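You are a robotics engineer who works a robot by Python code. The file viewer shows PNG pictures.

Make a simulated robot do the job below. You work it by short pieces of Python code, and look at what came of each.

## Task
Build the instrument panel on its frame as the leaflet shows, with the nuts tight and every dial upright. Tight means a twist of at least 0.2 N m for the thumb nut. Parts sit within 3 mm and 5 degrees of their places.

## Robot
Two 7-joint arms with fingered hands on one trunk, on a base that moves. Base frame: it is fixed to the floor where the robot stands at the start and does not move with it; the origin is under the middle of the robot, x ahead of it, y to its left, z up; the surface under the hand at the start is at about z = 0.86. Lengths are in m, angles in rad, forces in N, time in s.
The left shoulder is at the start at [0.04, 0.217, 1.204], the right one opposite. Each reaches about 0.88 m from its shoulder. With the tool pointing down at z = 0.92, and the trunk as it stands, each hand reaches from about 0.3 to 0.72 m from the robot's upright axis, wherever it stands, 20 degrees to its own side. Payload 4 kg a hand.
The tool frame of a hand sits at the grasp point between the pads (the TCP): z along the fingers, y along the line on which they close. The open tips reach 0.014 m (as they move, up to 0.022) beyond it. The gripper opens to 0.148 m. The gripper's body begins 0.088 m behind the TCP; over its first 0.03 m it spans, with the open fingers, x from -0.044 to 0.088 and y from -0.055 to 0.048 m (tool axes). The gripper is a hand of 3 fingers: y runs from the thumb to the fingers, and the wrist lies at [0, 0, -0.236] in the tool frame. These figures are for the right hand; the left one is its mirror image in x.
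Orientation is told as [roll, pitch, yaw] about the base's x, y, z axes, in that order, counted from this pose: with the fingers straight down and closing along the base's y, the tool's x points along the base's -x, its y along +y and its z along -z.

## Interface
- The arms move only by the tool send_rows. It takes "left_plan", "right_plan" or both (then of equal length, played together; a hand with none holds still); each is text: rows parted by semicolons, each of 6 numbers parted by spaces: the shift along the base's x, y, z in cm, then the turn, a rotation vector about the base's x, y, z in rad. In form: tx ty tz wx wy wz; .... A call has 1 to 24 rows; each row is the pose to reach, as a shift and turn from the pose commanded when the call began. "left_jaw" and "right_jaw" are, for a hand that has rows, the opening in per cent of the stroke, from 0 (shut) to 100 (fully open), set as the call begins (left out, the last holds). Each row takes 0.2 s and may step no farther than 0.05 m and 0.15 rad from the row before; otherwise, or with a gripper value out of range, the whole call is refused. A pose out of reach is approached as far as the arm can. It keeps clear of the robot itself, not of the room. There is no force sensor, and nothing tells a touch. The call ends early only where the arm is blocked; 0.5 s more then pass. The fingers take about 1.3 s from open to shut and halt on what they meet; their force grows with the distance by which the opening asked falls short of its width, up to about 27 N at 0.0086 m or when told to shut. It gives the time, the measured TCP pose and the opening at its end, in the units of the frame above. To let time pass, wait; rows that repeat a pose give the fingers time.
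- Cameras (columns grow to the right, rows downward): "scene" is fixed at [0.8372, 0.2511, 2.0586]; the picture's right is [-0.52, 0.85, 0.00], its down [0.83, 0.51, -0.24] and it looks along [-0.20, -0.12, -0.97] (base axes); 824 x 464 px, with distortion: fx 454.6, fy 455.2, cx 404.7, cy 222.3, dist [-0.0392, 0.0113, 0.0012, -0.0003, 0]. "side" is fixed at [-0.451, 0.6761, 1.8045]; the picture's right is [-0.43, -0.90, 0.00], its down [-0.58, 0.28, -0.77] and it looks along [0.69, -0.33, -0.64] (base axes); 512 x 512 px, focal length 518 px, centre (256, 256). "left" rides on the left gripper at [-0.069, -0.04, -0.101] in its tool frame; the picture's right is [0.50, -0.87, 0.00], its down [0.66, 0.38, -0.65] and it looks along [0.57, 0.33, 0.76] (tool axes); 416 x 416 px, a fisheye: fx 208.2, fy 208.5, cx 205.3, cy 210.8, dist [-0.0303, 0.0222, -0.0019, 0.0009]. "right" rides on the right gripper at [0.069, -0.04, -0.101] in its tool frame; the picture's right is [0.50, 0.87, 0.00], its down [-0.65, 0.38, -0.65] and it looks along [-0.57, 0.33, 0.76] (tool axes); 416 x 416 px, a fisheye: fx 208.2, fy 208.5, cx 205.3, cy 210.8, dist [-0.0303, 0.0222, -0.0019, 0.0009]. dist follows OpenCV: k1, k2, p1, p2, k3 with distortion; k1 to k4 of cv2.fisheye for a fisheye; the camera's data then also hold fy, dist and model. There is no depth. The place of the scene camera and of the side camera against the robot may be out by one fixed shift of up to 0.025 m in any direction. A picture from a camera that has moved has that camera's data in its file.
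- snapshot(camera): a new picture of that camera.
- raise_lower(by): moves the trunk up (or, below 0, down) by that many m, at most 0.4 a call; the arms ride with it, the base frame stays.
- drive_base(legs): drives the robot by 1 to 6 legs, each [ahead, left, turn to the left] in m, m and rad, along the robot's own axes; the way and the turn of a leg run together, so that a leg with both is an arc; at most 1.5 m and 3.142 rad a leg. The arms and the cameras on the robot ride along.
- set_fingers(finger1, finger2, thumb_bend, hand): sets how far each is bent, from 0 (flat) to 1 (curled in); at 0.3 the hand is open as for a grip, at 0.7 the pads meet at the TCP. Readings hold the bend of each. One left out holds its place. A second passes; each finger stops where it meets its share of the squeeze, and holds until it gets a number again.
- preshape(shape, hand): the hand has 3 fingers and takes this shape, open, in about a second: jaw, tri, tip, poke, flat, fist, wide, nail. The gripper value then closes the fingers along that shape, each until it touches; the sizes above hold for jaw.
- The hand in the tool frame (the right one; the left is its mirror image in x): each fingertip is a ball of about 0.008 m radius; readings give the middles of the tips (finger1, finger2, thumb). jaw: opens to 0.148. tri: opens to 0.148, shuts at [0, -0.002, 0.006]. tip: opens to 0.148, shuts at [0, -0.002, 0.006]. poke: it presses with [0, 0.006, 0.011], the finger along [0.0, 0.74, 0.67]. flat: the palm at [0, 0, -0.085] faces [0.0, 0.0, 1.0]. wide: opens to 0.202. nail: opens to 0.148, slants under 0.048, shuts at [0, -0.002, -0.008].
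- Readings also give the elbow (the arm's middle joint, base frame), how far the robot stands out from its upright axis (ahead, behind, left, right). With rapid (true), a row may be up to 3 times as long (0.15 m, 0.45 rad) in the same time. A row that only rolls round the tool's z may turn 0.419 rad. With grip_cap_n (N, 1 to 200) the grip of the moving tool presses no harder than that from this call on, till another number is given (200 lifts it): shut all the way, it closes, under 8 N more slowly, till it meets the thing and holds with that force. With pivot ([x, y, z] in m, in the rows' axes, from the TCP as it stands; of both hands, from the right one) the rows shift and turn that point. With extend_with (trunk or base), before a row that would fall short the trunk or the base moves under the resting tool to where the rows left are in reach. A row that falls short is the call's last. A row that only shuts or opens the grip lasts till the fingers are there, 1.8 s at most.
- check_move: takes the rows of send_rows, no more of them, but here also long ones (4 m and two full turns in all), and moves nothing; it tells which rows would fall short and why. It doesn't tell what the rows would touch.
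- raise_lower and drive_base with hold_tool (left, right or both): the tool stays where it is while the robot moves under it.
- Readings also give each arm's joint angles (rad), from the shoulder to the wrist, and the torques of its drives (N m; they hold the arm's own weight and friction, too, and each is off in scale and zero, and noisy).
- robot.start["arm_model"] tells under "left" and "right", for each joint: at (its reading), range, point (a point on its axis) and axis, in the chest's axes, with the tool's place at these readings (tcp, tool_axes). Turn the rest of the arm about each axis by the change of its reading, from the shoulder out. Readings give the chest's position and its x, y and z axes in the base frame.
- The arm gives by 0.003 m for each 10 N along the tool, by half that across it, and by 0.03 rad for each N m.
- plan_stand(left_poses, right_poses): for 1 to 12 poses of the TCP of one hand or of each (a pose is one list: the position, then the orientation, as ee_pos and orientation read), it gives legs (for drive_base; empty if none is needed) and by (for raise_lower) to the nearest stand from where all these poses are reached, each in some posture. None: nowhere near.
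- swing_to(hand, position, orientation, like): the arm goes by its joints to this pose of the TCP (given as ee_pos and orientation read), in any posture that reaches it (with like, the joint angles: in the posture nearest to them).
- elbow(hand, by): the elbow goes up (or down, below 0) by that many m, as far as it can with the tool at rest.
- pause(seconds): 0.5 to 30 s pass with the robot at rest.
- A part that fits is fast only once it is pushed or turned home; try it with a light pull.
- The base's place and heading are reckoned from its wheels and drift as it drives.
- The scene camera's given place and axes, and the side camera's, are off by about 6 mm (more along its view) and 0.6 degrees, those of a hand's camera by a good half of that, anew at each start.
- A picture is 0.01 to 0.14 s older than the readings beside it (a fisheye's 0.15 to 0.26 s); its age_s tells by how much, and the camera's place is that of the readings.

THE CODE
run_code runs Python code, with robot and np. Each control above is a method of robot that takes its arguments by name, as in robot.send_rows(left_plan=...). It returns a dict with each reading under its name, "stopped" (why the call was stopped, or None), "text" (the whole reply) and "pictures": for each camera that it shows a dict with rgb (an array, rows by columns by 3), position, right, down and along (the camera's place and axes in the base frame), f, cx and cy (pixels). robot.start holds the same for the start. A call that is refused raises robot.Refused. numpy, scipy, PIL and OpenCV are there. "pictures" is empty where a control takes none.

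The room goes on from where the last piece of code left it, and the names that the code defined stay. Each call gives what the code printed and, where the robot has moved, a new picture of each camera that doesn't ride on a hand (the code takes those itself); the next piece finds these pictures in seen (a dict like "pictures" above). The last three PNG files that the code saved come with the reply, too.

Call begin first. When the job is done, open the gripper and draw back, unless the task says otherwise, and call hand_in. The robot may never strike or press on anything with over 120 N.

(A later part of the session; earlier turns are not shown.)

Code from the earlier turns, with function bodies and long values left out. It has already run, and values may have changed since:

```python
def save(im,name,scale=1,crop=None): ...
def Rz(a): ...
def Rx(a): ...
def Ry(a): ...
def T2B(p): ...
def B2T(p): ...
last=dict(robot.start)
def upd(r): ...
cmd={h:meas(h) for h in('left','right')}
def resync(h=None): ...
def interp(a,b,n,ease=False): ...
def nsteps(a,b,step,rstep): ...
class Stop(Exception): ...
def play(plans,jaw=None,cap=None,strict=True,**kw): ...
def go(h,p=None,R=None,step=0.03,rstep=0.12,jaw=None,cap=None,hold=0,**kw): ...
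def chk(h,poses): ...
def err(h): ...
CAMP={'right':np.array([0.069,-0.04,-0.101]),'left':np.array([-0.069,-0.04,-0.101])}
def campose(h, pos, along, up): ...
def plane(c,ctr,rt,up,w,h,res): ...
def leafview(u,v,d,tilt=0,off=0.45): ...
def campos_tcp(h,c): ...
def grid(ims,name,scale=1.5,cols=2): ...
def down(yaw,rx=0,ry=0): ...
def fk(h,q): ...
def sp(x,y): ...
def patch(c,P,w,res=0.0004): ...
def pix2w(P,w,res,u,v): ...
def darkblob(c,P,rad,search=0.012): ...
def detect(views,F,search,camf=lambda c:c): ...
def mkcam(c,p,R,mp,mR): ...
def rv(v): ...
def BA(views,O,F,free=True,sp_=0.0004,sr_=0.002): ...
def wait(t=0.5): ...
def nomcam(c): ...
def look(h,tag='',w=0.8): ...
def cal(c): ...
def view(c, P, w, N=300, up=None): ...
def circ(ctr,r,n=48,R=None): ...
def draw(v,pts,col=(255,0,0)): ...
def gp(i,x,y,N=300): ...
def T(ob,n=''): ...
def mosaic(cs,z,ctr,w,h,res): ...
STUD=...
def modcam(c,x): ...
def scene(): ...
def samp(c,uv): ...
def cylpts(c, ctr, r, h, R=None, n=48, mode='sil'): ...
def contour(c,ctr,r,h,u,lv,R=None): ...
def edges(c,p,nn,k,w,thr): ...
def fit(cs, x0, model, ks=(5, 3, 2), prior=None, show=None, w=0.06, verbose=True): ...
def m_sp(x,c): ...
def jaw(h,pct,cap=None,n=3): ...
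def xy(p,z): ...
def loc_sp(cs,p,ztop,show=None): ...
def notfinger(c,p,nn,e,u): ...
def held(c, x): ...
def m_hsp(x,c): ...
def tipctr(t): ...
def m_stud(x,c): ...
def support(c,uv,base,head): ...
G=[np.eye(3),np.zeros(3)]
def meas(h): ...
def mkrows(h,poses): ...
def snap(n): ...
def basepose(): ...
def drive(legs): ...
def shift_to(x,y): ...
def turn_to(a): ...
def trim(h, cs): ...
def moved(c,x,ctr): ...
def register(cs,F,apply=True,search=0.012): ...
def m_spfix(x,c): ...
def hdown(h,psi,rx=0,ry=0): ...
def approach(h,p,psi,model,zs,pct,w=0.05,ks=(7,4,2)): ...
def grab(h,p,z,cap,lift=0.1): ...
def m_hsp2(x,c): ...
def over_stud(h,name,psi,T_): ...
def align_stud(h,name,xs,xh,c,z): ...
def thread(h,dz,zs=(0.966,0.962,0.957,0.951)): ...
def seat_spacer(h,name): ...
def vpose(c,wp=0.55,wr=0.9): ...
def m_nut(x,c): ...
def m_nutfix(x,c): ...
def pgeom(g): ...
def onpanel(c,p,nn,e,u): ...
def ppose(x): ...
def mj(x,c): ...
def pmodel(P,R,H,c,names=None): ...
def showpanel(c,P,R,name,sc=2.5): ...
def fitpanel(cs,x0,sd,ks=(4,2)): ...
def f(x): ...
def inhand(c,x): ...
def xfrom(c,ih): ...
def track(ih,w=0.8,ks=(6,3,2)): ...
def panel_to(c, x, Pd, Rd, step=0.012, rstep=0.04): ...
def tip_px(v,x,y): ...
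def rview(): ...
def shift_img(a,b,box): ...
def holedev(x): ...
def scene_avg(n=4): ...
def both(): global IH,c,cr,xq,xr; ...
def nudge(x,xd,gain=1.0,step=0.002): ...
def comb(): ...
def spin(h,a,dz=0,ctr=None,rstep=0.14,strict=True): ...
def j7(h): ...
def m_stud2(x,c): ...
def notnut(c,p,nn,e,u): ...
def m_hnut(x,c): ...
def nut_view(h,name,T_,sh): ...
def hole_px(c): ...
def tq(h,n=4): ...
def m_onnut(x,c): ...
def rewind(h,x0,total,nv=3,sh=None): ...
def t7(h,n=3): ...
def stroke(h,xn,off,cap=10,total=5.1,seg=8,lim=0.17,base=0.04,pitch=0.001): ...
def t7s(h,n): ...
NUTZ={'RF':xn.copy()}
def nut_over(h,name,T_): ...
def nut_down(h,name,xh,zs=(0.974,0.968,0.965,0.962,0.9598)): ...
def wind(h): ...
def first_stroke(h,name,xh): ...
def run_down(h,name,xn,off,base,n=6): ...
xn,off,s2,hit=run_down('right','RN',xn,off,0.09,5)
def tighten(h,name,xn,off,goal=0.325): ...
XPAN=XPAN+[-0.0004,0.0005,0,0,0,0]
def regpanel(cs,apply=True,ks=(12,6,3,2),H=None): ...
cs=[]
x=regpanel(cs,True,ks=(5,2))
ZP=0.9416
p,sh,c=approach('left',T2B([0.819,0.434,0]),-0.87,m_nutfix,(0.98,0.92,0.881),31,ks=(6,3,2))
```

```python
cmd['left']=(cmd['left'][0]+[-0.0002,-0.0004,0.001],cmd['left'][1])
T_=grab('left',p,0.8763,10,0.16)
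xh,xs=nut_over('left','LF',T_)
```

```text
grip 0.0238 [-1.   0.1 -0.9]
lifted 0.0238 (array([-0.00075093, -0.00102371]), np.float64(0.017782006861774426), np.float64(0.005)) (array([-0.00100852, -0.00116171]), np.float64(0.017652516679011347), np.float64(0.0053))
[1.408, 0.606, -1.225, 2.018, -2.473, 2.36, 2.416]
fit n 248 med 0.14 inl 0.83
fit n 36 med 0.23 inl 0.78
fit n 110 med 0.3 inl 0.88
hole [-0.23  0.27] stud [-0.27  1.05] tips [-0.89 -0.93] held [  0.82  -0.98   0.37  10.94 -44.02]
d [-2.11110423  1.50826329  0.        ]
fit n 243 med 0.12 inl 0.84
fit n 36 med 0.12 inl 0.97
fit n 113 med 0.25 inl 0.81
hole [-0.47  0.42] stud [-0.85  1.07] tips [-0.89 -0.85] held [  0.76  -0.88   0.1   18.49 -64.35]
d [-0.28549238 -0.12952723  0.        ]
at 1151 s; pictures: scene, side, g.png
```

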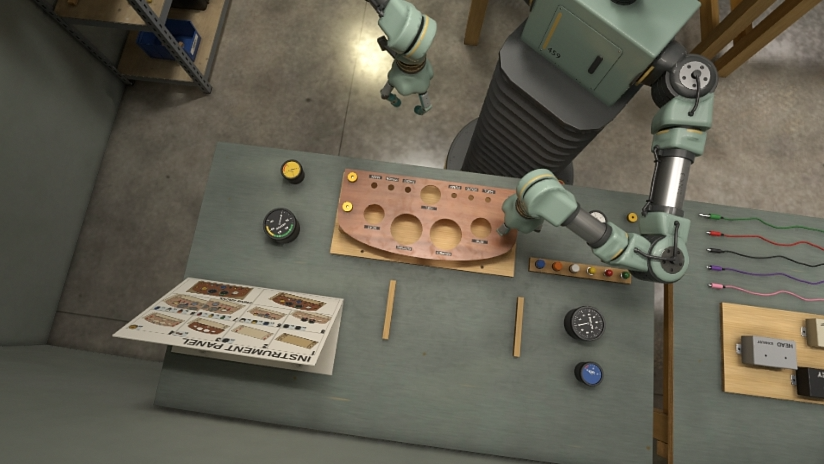

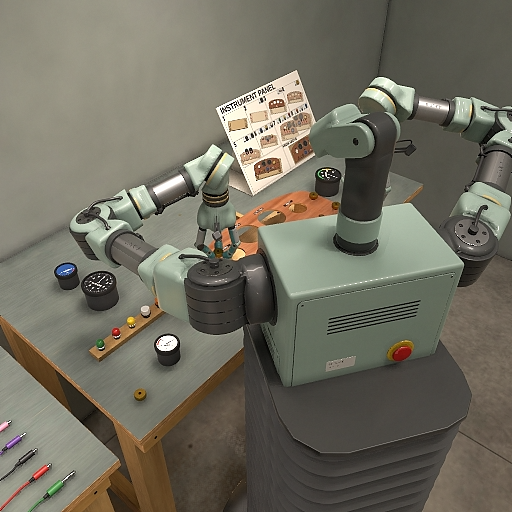

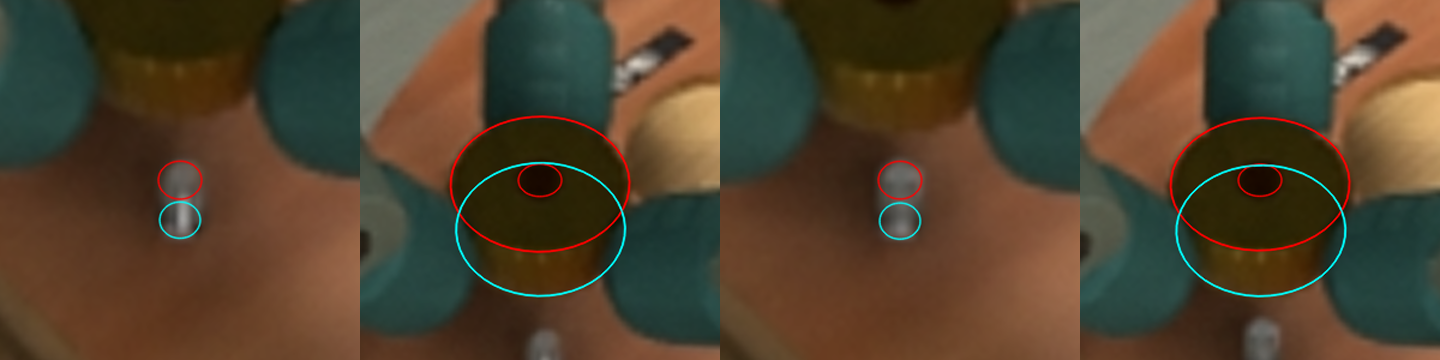

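```python
def lookdir(h):
    d=cmd[h][1]@(-CAMP[h]); d[2]=0; return d/np.linalg.norm(d)
go('left',cmd['left'][0]+0.0006*lookdir('left'))
nut_down('left','LF',xh,zs=(0.974,0.968,0.965,0.962,0.9595))
```

```text
0.974 tcp 0.9747 in hand [-0.12  0.24] [16.06, 0.63, 6.85, 0.4, -0.05, 0.1, -0.09]
0.968 tcp 0.9681 in hand [-0.2   0.67] [14.99, 0.58, 6.24, 0.59, 0.16, 0.23, -0.09]
0.965 tcp 0.9648 in hand [-0.48 -0.12] [15.18, 0.26, 6.43, 0.9, 0.35, 0.3, -0.1]
0.962 tcp 0.9619 in hand [-0.23 -0.48] [14.9, 0.71, 6.14, 1.15, 0.61, 0.64, -0.09]
0.9595 tcp 0.9603 in hand [ 0.1  -0.62] [14.11, 0.37, 5.57, 0.86, 0.42, 0.37, -0.09]
at 1168 s; pictures: scene, side, g.png
```

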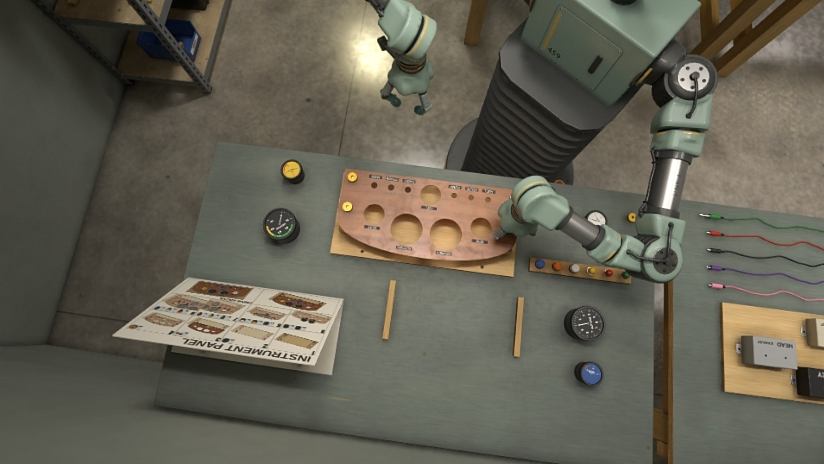

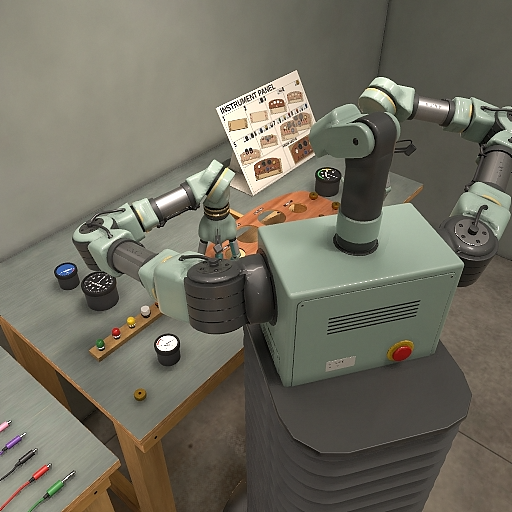

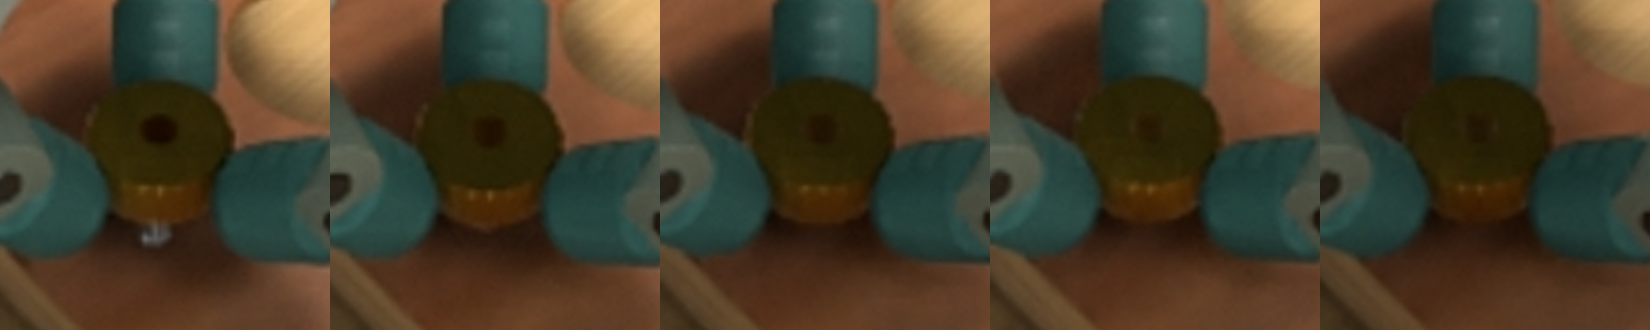

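```python
xn,off,sh=first_stroke('left','LF',np.array([0.0,-0.001]))
xn,off,s2,hit=run_down('left','LF',xn,off,-0.12,4); print(hit)
grid(sh+s2,'g.png',1.1,4)
```

```text
1.389 [16.01, 0.3, 6.06, -0.5, -0.1, 0.15, -0.14] [-0.5 -0.4  1.3]
0.244 [15.63, -0.35, 5.87, -1.14, -0.32, -0.15, -0.14] [-0.3  0.4 -0.1]
-0.937 [16.75, -1.86, 7.14, -1.4, -0.24, -0.54, -0.14] [-1.   0.5 -0.3]
-2.126 [16.29, -1.17, 6.79, -0.85, -0.01, -0.19, -0.11] [0.7 2.  0.7]
[-0.38  0.81 20.2 ] [ 0.24 -0.14  0.06] 2.562
stroke [-0.16, -0.16, -0.15, -0.13, -0.06] w 0.0227 j7 -2.114 [-0.3 -0.  -0.4]
[-0.17  0.73 18.98] [-0.48  0.43 -0.62] 2.578
stroke [-0.07, -0.17, -0.14, -0.15, -0.16] w 0.0197 j7 -2.115 [-0.6  1.6 -0.6]
[-0.16  0.63 19.07] [-0.48  0.17 -0.62] 2.583
stroke [-0.07, -0.15, -0.15, -0.16, -0.14] w 0.0229 j7 -2.114 [-1.   0.4 -1.8]
[ 0.03  0.28 18.36] [-0.34  0.35 -0.42] 2.592
stroke [-0.15, -0.16, -0.17, -0.23, -0.22] w 0.0224 j7 -2.11 [-0.3  0.6 -1.1]
[-0.3   0.8  17.97] [-0.23  0.25 -0.61] 2.595
False
at 1262 s; pictures: scene, side, g.png
```

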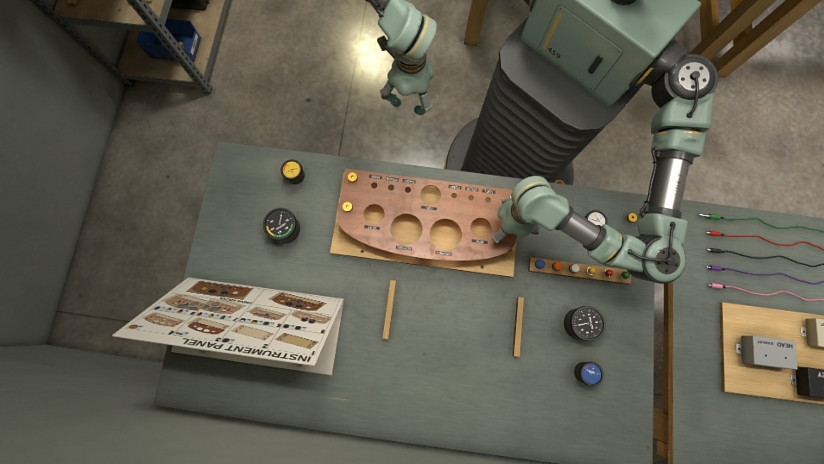

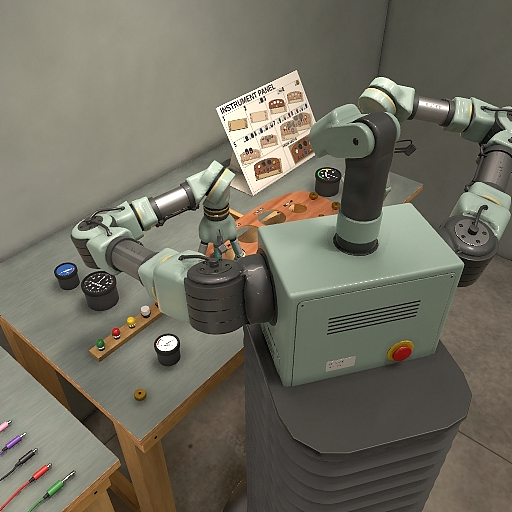

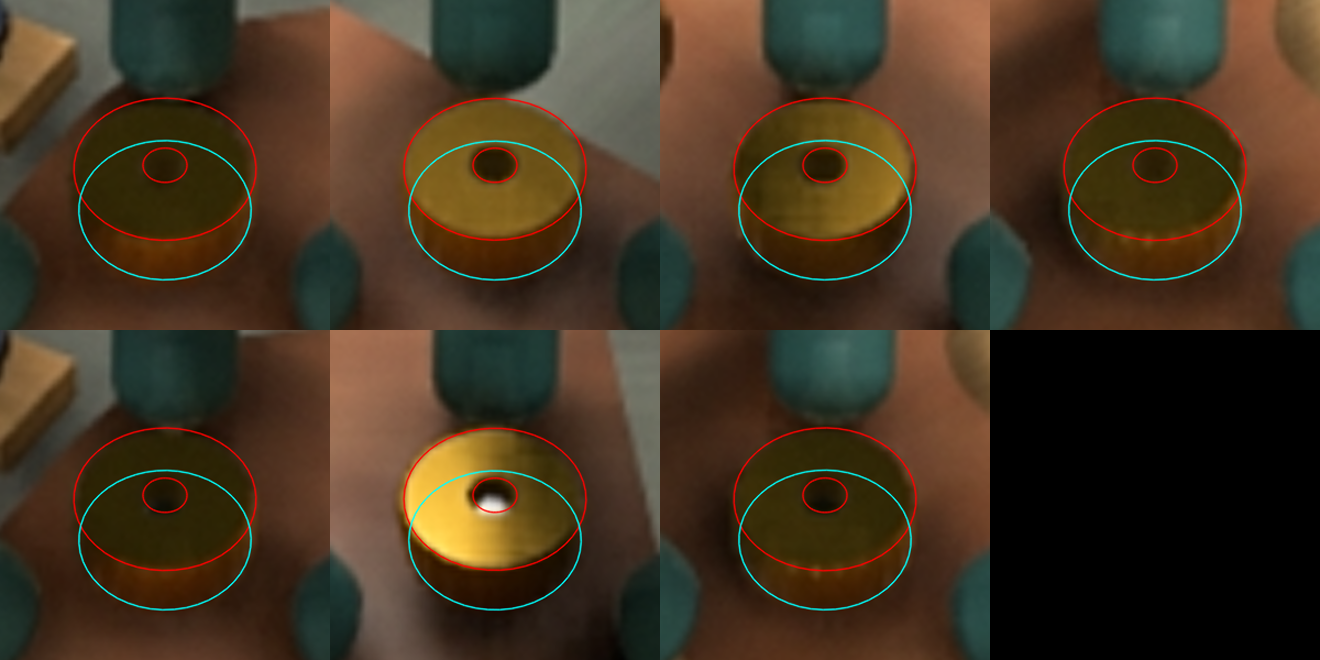

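```python
sh,L=tighten('left','LF',xn,off); grid(sh,'g.png',1.2,3)
```

```text
base -0.08
0.0207 (array([0.0008022 , 0.00060294]), np.float64(0.017637415742501585), np.float64(0.0057))
net twist [np.float64(0.17), np.float64(0.242), np.float64(0.26), np.float64(0.288), np.float64(0.316), np.float64(0.328)] turned 1.06
[-0.69  0.62 17.02] -0.073
at 1306 s; pictures: scene, side, g.png
```

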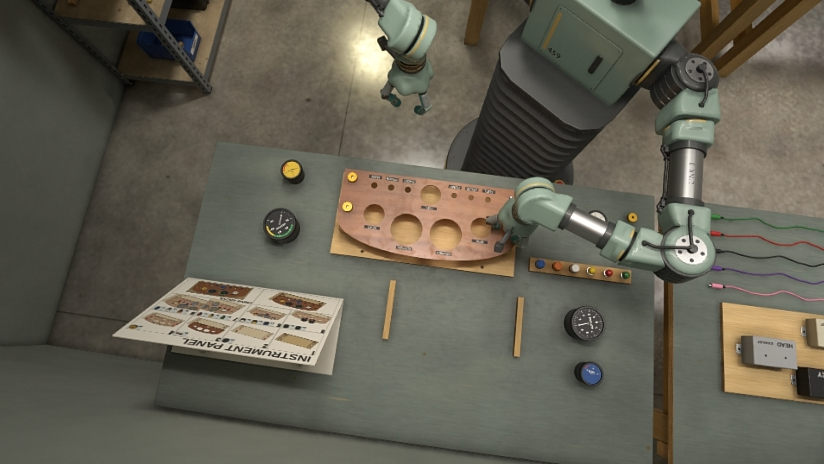

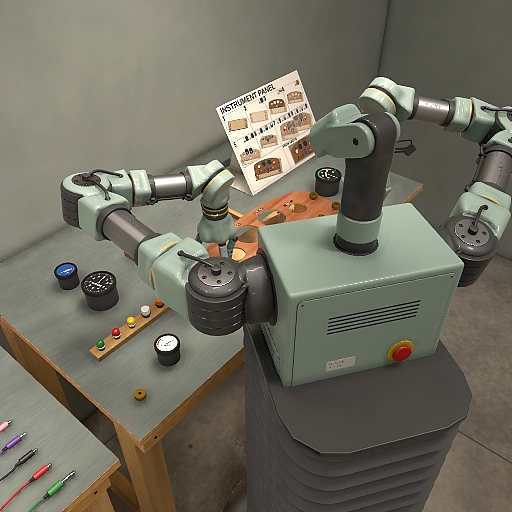

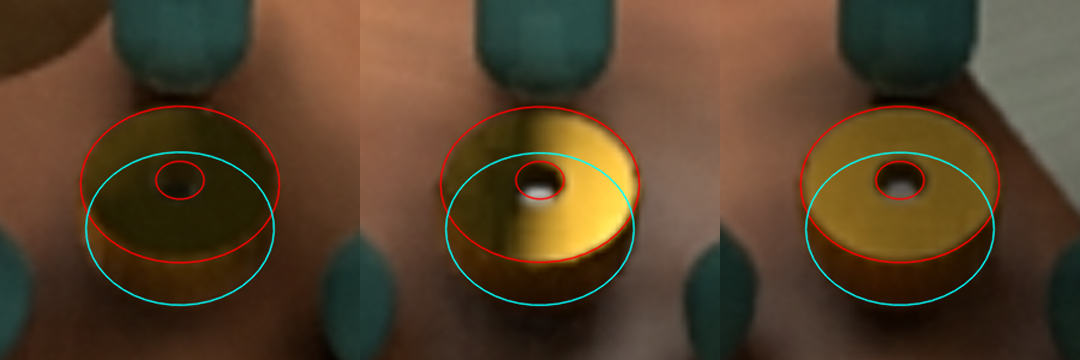

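```python
ZP=0.9425
go('left',xy(cmd['left'][0],1.04)); spin('left',1.4-j7('left'),rstep=0.35); go('left',T2B([0.62,0.12,1.08]))
shift_to(0.05,0.18)
cs=[]
for x,y,z,yw in[(0.58,0.06,1.07,-0.9),(0.56,0.02,1.06,-1.3),(0.60,0.05,1.05,-0.4)]:
    go('left',T2B([x,y,z]),down(np.pi+yw),jaw=100); cs.append(look('left'))
trim('left',cs); x=regpanel(cs,True)
for psi in(-0.1,-0.9): print(chk('left',[(T2B([0.52,0.3,1.03]),hdown('left',psi)),(T2B([0.475,0.457,1.0]),hdown('left',psi)),(T2B([0.475,0.457,0.876]),hdown('left',psi))]))
```

```text
base [0.054 0.186] -35.4
trim left [ 1.  -0.6 -0.5] [ 0.2  0.3 -2.9]
fit n 296 med 0.12 inl 0.86
[-0.2  0.2 -0.7  0.   0.9 -1.7]
fit n 247 med 0.14 inl 0.9
[ 0.2 -0.3 -0.7 -0.1  0.9  0.9]
fit n 158 med 0.1 inl 0.96
[ 0.4  0.1  0.  -0.5  0.9 -1.3]
every row is in reach
left fingertips at the last pose, as now bent (base frame): [[0.184, 0.553, 0.869], [0.319, 0.599, 0.87], [0.212, 0.692, 0.87]]
every row is in reach
left fingertips at the last pose, as now bent (base frame): [[0.156, 0.61, 0.869], [0.283, 0.546, 0.87], [0.275, 0.688, 0.87]]
at 1320 s; pictures: scene, side
```

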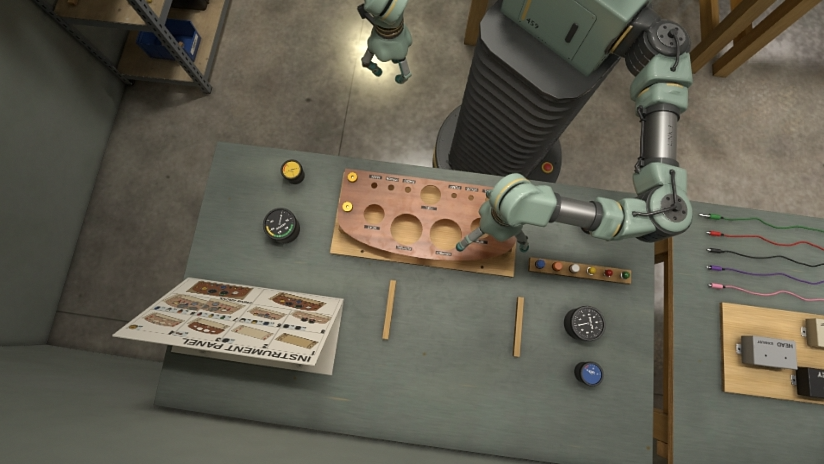

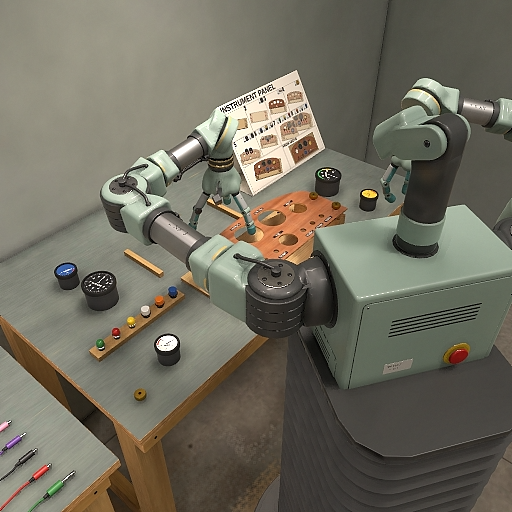

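```python
go('left',T2B([0.54,0.3,1.04]),hdown('left',-0.1),jaw=31)
p,sh,c=approach('left',T2B([0.4746,0.4573,0]),-0.1,m_nutfix,(0.98,0.92,0.881),31,ks=(6,3,2))
print(last['left_elbow'],last['left_joint angles'])
grid(sh,'g.png',1.2,3); save(c,'l.png',1.5)
```

```text
fit n 96 med 0.16 inl 0.83
0.98 [0.4741 0.458 ] [-0.7  0.7  0.1]
fit n 96 med 0.26 inl 0.9
0.92 [0.4742 0.4583] [ 0.   0.5 -0.7]
fit n 96 med 0.31 inl 0.94
0.881 [0.4744 0.4573] [0.3 0.3 0.6]
[0.0205, 0.7628, 1.2261] [1.468, 1.901, -1.96, 2.375, -2.325, 1.435, 2.206]
at 1332 s; pictures: scene, side, g.png, l.png
```

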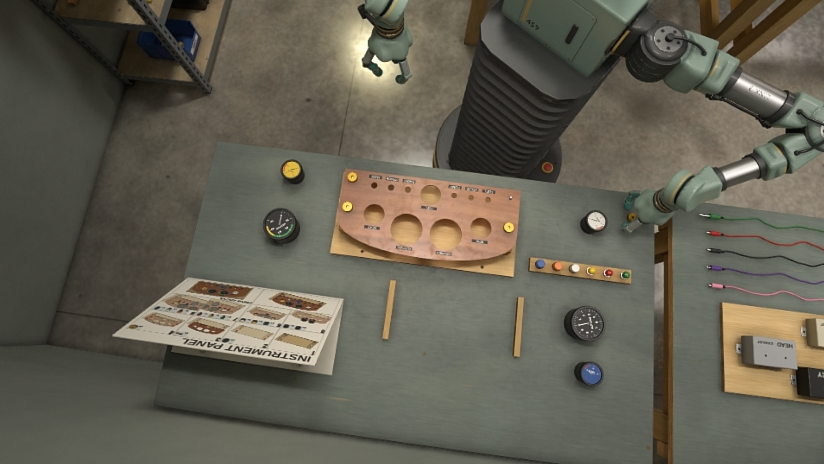

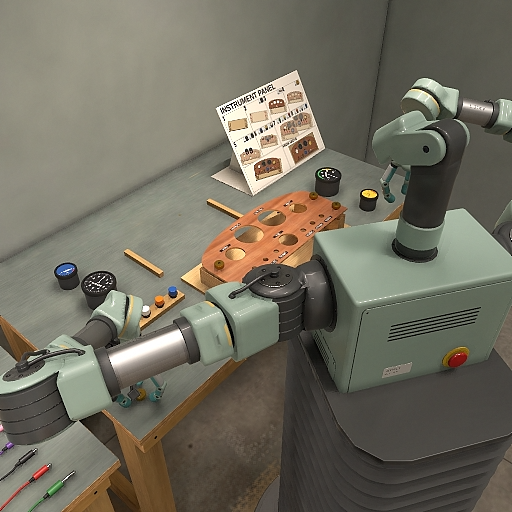

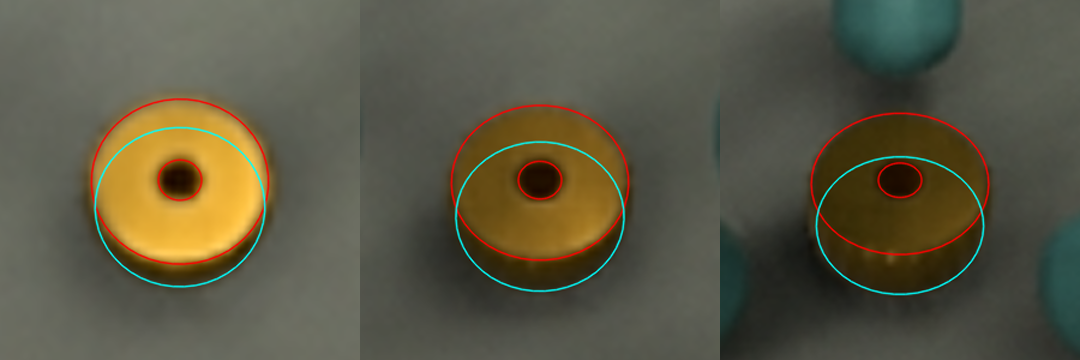

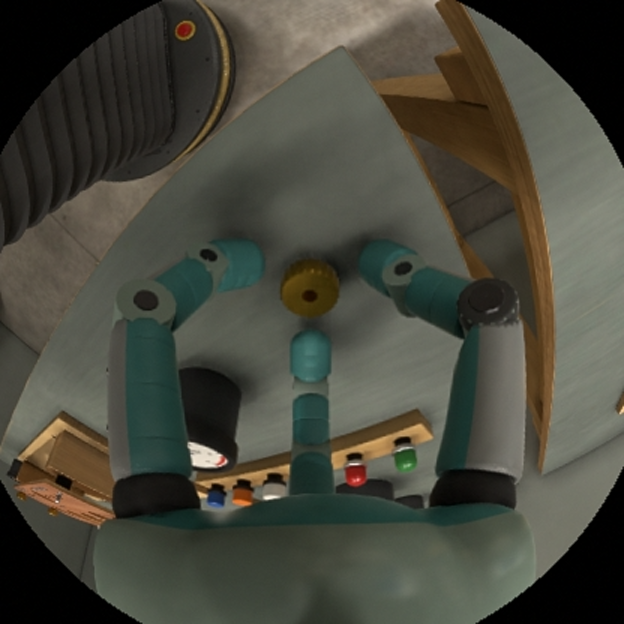

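```python
T_=grab('left',p,0.8765,10,0.15)
go('left',T2B([0.54,0.3,1.03]),hdown('left',-0.5)); go('left',T2B([0.5,0.15,1.03]),hdown('left',-0.9))
xh,xs=nut_over('left','LN',T_)
```

```text
grip 0.0236 [ 0.7  1.4 -2.7]
lifted 0.0236 (array([-0.00154973, -0.00182651]), np.float64(0.018098428870135453), np.float64(0.0057666666666666665)) (array([-0.00231828, -0.00142127]), np.float64(0.018558448494573287), np.float64(0.0058))
[1.457, 0.759, -1.262, 2.176, -2.332, 2.271, 2.461]
fit n 148 med 0.13 inl 0.91
fit n 36 med 0.42 inl 0.72
fit n 110 med 0.3 inl 0.88
hole [-0.34  1.88] stud [-0.36  1.25] tips [-1.56 -1.43] held [-2.400e-01 -9.500e-01 -3.000e-02  3.661e+01 -2.882e+01]
d [-1.53574035  2.43576933  0.        ]
fit n 151 med 0.14 inl 0.86
fit n 36 med 0.31 inl 0.67
fit n 112 med 0.31 inl 0.89
hole [-0.12  1.95] stud [-0.84  1.89] tips [-1.38 -1.34] held [ -0.27  -1.11  -0.31  20.77 -49.02]
d [-0.80740693  0.68191162  0.        ]
fit n 151 med 0.15 inl 0.83
fit n 36 med 0.29 inl 0.78
fit n 112 med 0.3 inl 0.84
hole [-0.16  1.66] stud [-0.74  1.96] tips [-1.26 -1.28] held [ -0.18  -1.04  -0.16  23.05 -42.49]
d [-0.46397     0.58352258  0.        ]
at 1350 s; pictures: scene, side, g.png
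```

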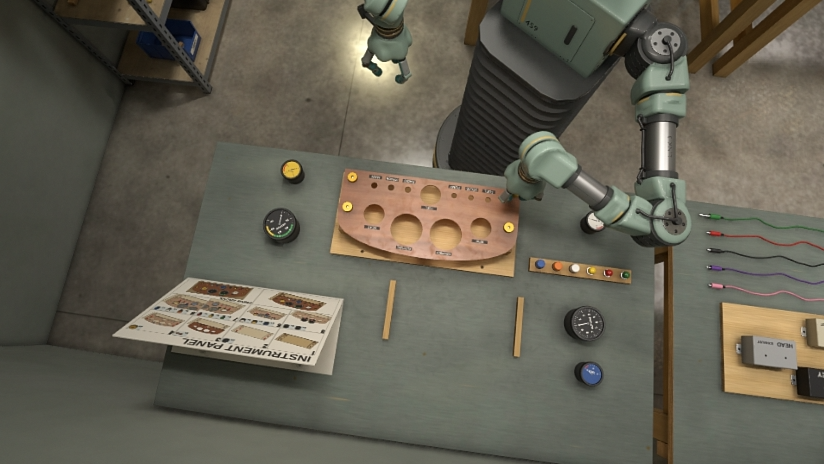

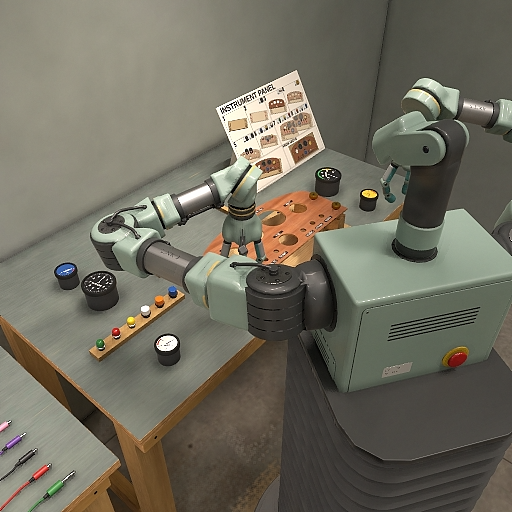

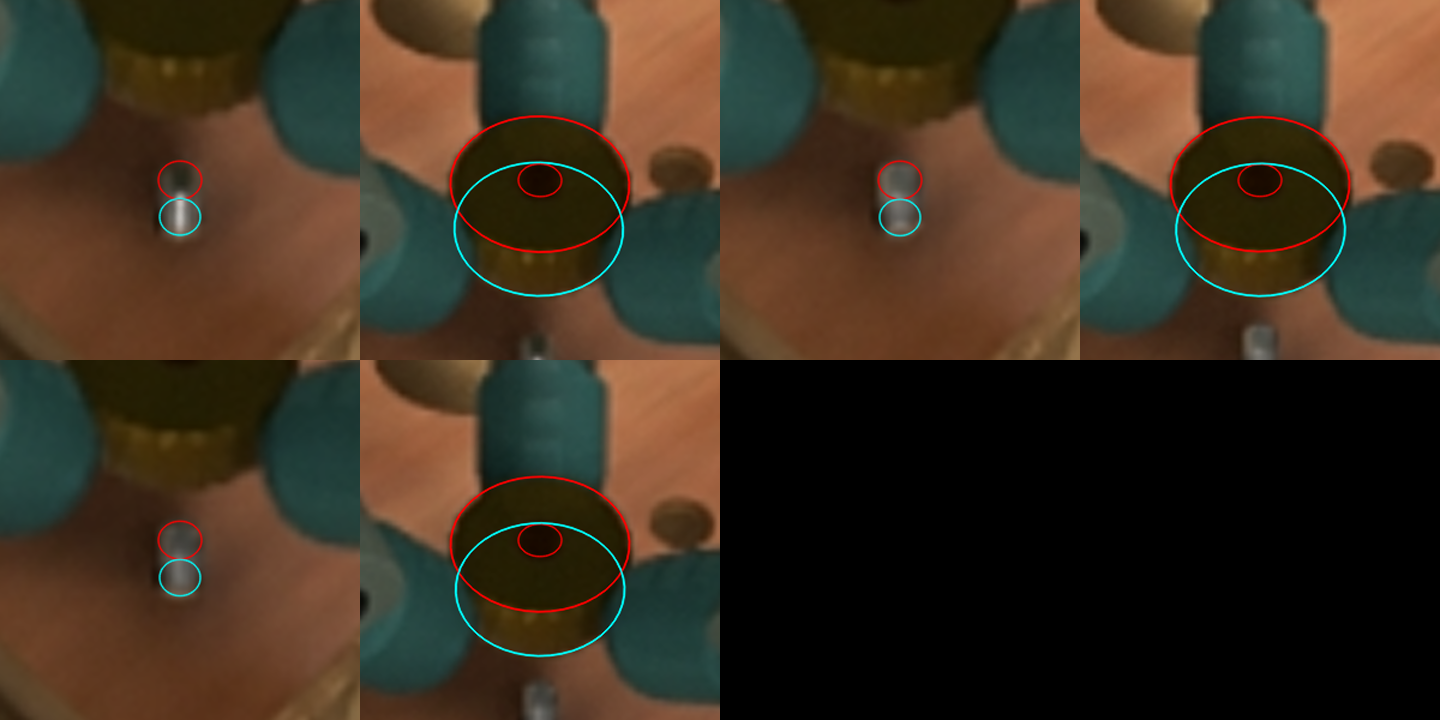

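```python
go('left',cmd['left'][0]+0.0008*lookdir('left'))
nut_down('left','LN',xh,zs=(0.974,0.968,0.965,0.962,0.9598))
```

```text
0.974 tcp 0.9735 in hand [-0.09 -0.2 ] [14.59, 0.95, 6.55, -0.08, -0.04, 0.1, -0.09]
0.968 tcp 0.968 in hand [-0.04 -0.48] [14.1, 1.2, 6.22, 0.29, 0.2, 0.33, -0.09]
0.965 tcp 0.9646 in hand [-0.12 -0.5 ] [14.45, 1.39, 6.4, 0.08, -0.03, 0.21, -0.09]
0.962 tcp 0.9611 in hand [-0.32 -1.01] [13.87, 0.95, 6.16, 0.56, 0.36, 0.36, -0.07]
0.9598 tcp 0.9602 in hand [ 0.36 -1.4 ] [12.85, 1.02, 5.44, 0.45, 0.33, 0.33, -0.09]
at 1367 s; pictures: scene, side, g.png
```

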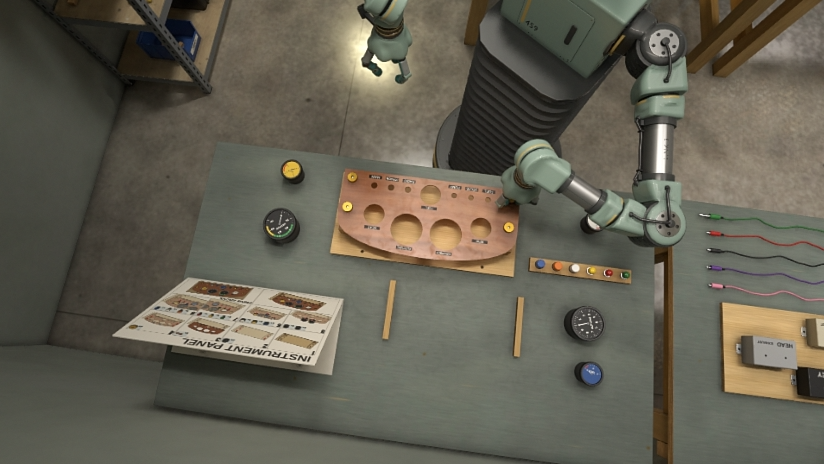

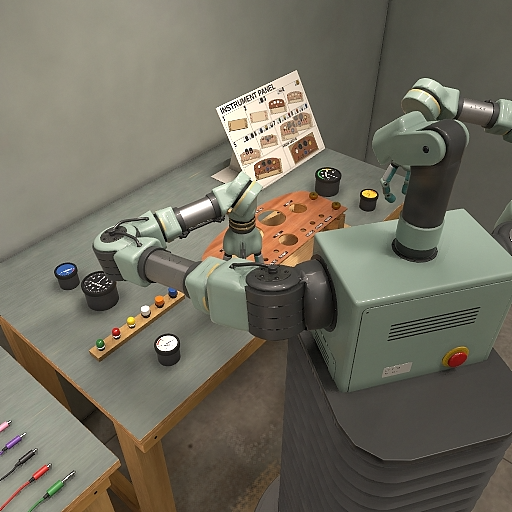

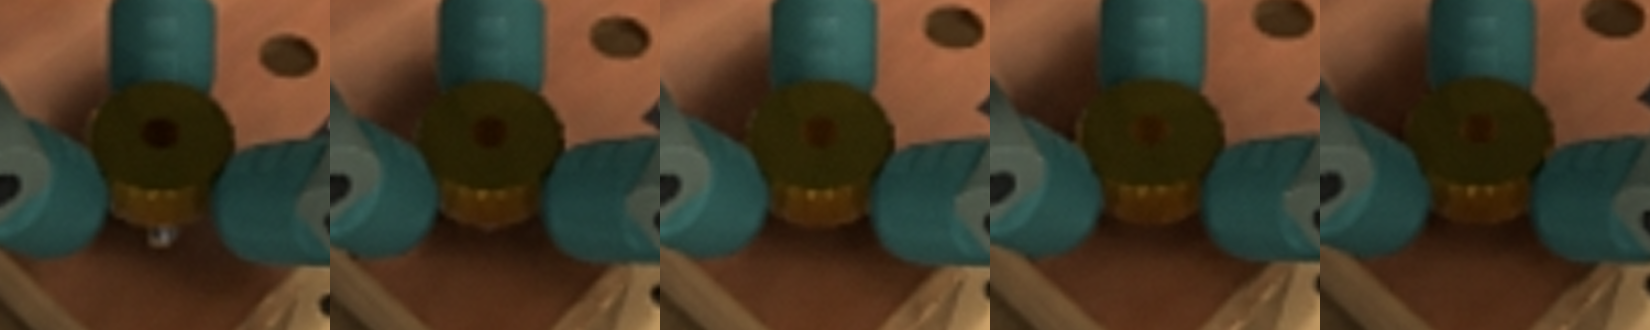

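```python
xn,off,sh=first_stroke('left','LN',np.array([-0.0007,-0.0012]))
xn,off,s2,hit=run_down('left','LN',xn,off,-0.12,4); print(hit)
grid(sh+s2,'g.png',1.1,4)
```

```text
1.396 [13.14, 0.33, 4.97, 0.1, 0.27, 0.23, -0.14] [ 0.6 -0.7  0.3]
0.237 [13.52, -0.85, 5.43, -0.31, -0.11, 0.19, -0.07] [-0.1  0.4  0.5]
-0.935 [13.8, -1.41, 5.0, -1.2, -0.08, 0.12, -0.13] [-0.1 -0.2  0.9]
-2.126 [13.4, -2.34, 4.83, -0.77, 0.28, 0.14, -0.14] [-0.7  0.8 -0.3]
[-0.55  0.79 19.27] [-0.29 -0.29 -0.03] 2.59
stroke [-0.15, -0.08, -0.13, -0.15, -0.15] w 0.0198 j7 -2.126 [-0.7 -0.9 -0.8]
[-0.5   0.68 18.99] [ 0.04 -0.27 -0.13] 2.602
stroke [-0.16, -0.15, -0.13, -0.16, -0.15] w 0.0221 j7 -2.121 [ 1.2 -0.1 -2.3]
[-0.51  0.83 18.23] [ 0.18  0.2  -0.39] 2.587
stroke [-0.08, -0.14, -0.15, -0.14, -0.15] w 0.0185 j7 -2.129 [ 0.4 -0.1 -0.6]
[-1.    0.91 17.59] [ 0.2  -0.1  -0.53] 2.59
stroke [-0.15, -0.16, -0.15, -0.15, -0.25] w 0.0211 j7 -2.114 [ 1.1  0.1 -1.3]
[-0.56  0.74 16.06] [ 0.25 -0.04 -0.46] 2.595
False
at 1463 s; pictures: scene, side, g.png
```

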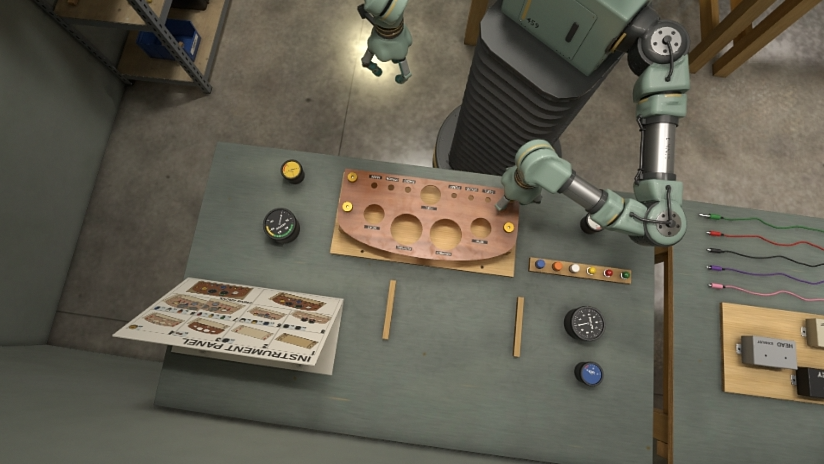

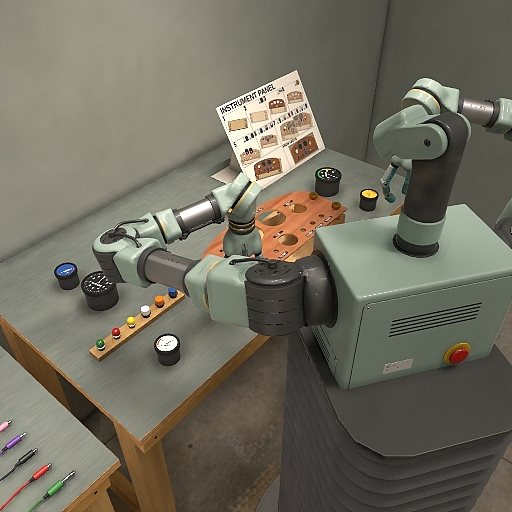

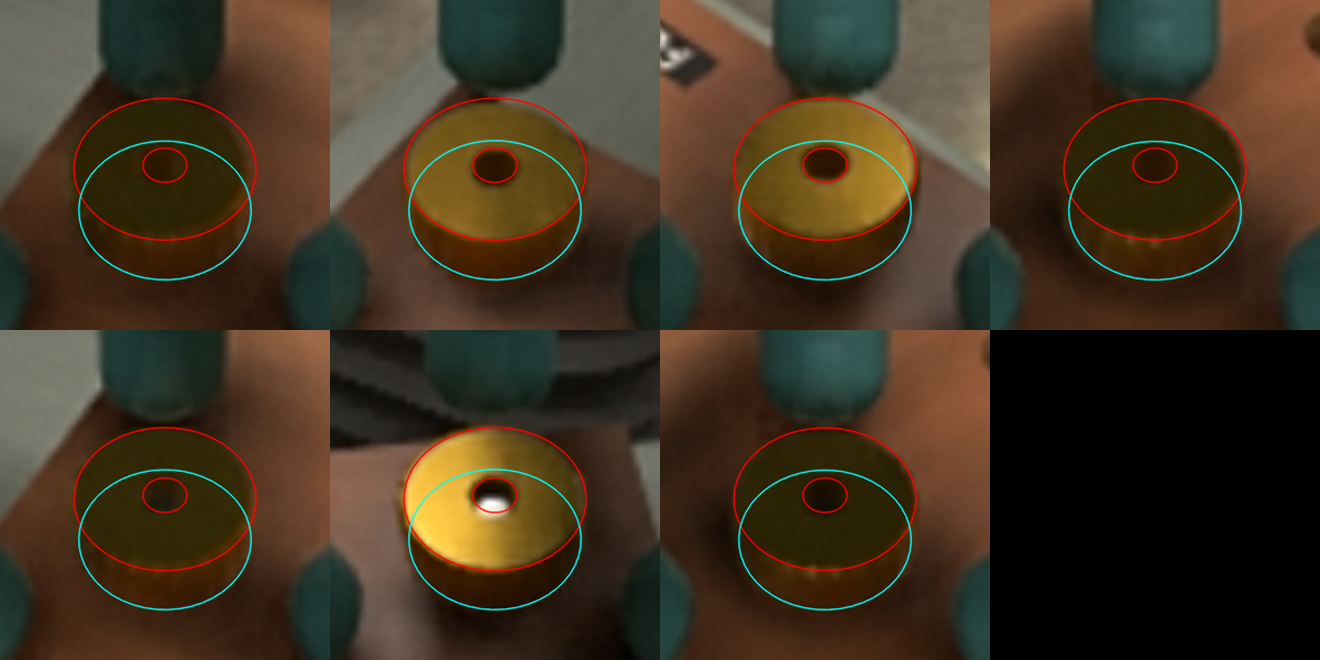

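```python
sh,L=tighten('left','LN',xn,off)
def recheck(h,name,goal=0.31):
    sg=1 if h=='right' else -1
    go(h,xy(cmd[h][0],1.0)); go(h,xy(STUD[name],1.0)); 
    a=(j7(h)+1.0) if h=='right' else (0.0-j7(h))
    spin(h,a,rstep=0.35); go(h,xy(NUTZ[name],0.962),step=0.01); s=[]
    xn,off,cs=rewind(h,NUTZ[name],1.6,3,s); print((B2T(xn-xy(STUD[name],ZP))*1e3).round(2))
    spin(h,-0.3,rstep=0.1); b=t7s(h,10).mean()
    go(h,xn-off+[0,0,0.0008],step=0.002); jaw(h,0,cap=25,n=3); wait(0.5); L=[]
    for i in range(10):
        spin(h,-0.06 if i<3 else -0.12,rstep=0.03 if i<3 else 0.06); v=sg*(t7s(h,7).mean()-b); L.append(round(float(v),3))
        if v>goal: break
    print(name,'base',round(b,3),'net twist',L); jaw(h,28); go(h,xy(cmd[h][0],1.03),step=0.015); return s
s2=recheck('left','LF'); grid(sh+s2,'g.png',1.1,3)
```

```text
base -0.079
0.0204 (array([-0.0002812 ,  0.00167095]), np.float64(0.017471143536616975), np.float64(0.005399999999999999))
net twist [np.float64(0.153), np.float64(0.207), np.float64(0.237), np.float64(0.289), np.float64(0.316), np.float64(0.346)] turned 1.17
[-1.15  0.72 16.24] -0.194
[-0.2   0.74 16.03]
LF base -0.086 net twist [0.11, 0.255, 0.313]
at 1542 s; pictures: scene, side, g.png
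```

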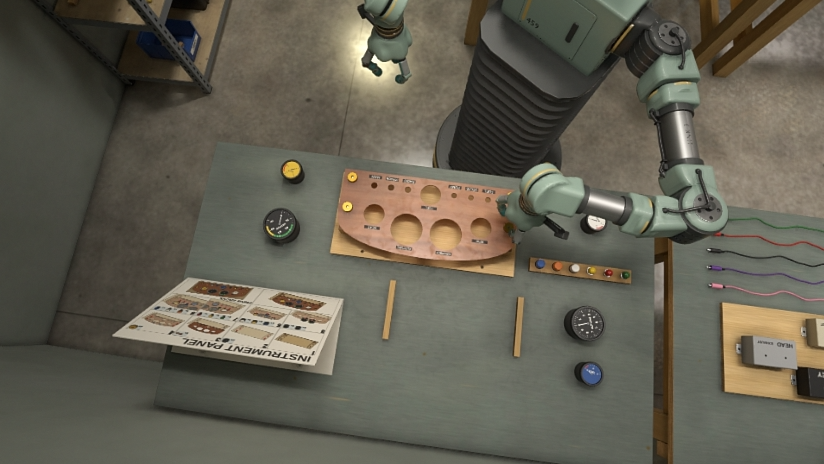

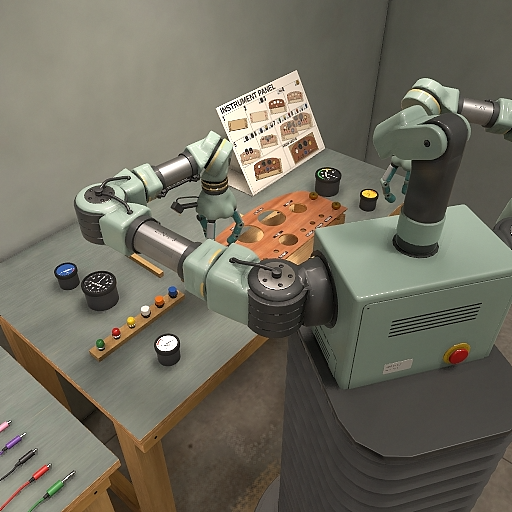

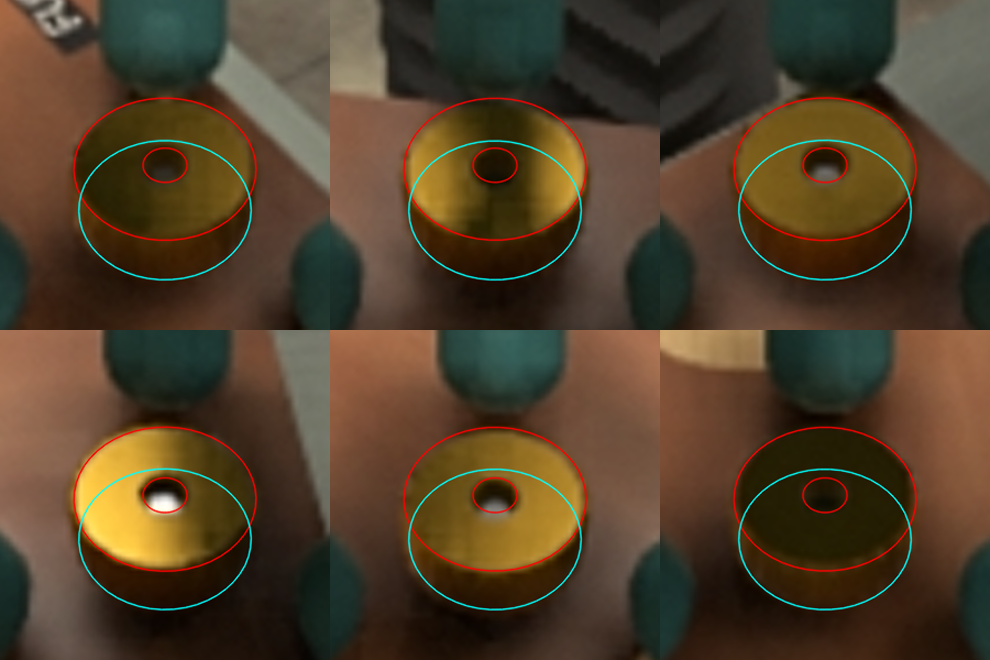

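```python
spin('left',1.5-j7('left'),rstep=0.35); go('left',T2B([0.52,0.12,1.12]))
shift_to(0.08,-0.1); turn_to(0); shift_to(0.12,-0.1)
print(B2T(cmd['left'][0]),B2T(cmd['right'][0]),last['right_joint angles'],last['left_joint angles'])
```

```text
base [ 0.084 -0.097] -35.3
base [ 0.081 -0.098] -0.2
base [ 0.119 -0.098] -0.3
[0.54025291 0.11249214 1.1198    ] [ 0.52922906 -0.31867085  1.1179    ] [1.806, 0.841, -1.449, 2.08, -2.051, 2.176, 1.159] [1.796, 0.822, -1.438, 2.042, -2.07, 2.194, 1.52]
at 1553 s; pictures: scene, side
```

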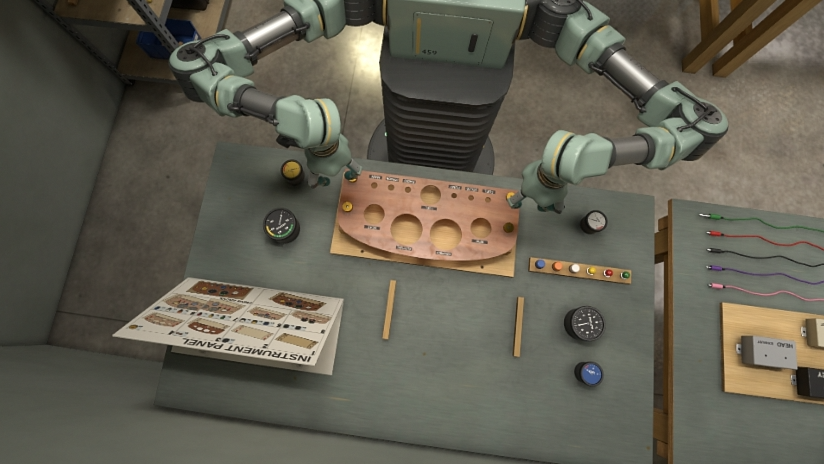

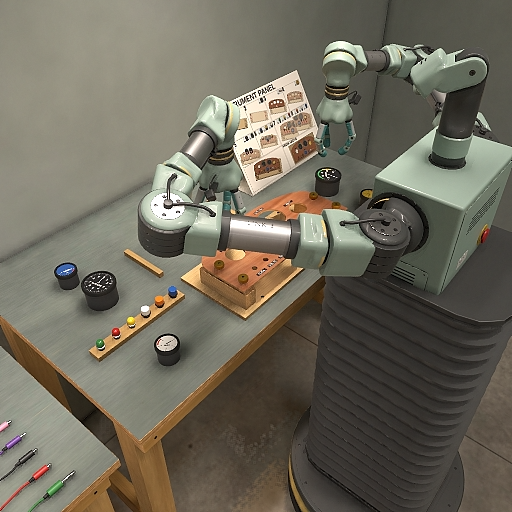

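```python
go('left',T2B([0.54,0.25,1.12]))
cs=[]
for x,y,z,yw in[(0.58,-0.22,1.07,0.9),(0.56,-0.2,1.06,0.4),(0.60,-0.24,1.05,1.2)]:
    go('right',T2B([x,y,z]),hdown('right',yw),jaw=100); cs.append(look('right'))
trim('right',cs); x=regpanel(cs,True)
go('right',jaw=28)
s1=recheck('right','RF'); s2=recheck('right','RN'); grid(s1+s2,'g.png',1.1,3)
```

```text
trim right [-1.   0.8  0.2] [-0.3 -2.6  1. ]
fit n 266 med 0.16 inl 0.9
[ -0.4  -1.   -0.4  -1.4   0.5 -13.2]
fit n 233 med 0.18 inl 0.95
[  0.6  -0.7  -0.6  -2.3   0.7 -14.2]
fit n 258 med 0.15 inl 0.85
[ -0.2  -0.4  -0.9  -1.    0.9 -14.3]
[ 0.71 -0.51 15.17]
RF base 0.047 net twist [-0.063, 0.052, 0.196, 0.282, 0.356]
[ 0.67 -0.92 15.14]
RN base 0.023 net twist [0.083, 0.21, 0.307, 0.348]
at 1651 s; pictures: scene, side, g.png
```

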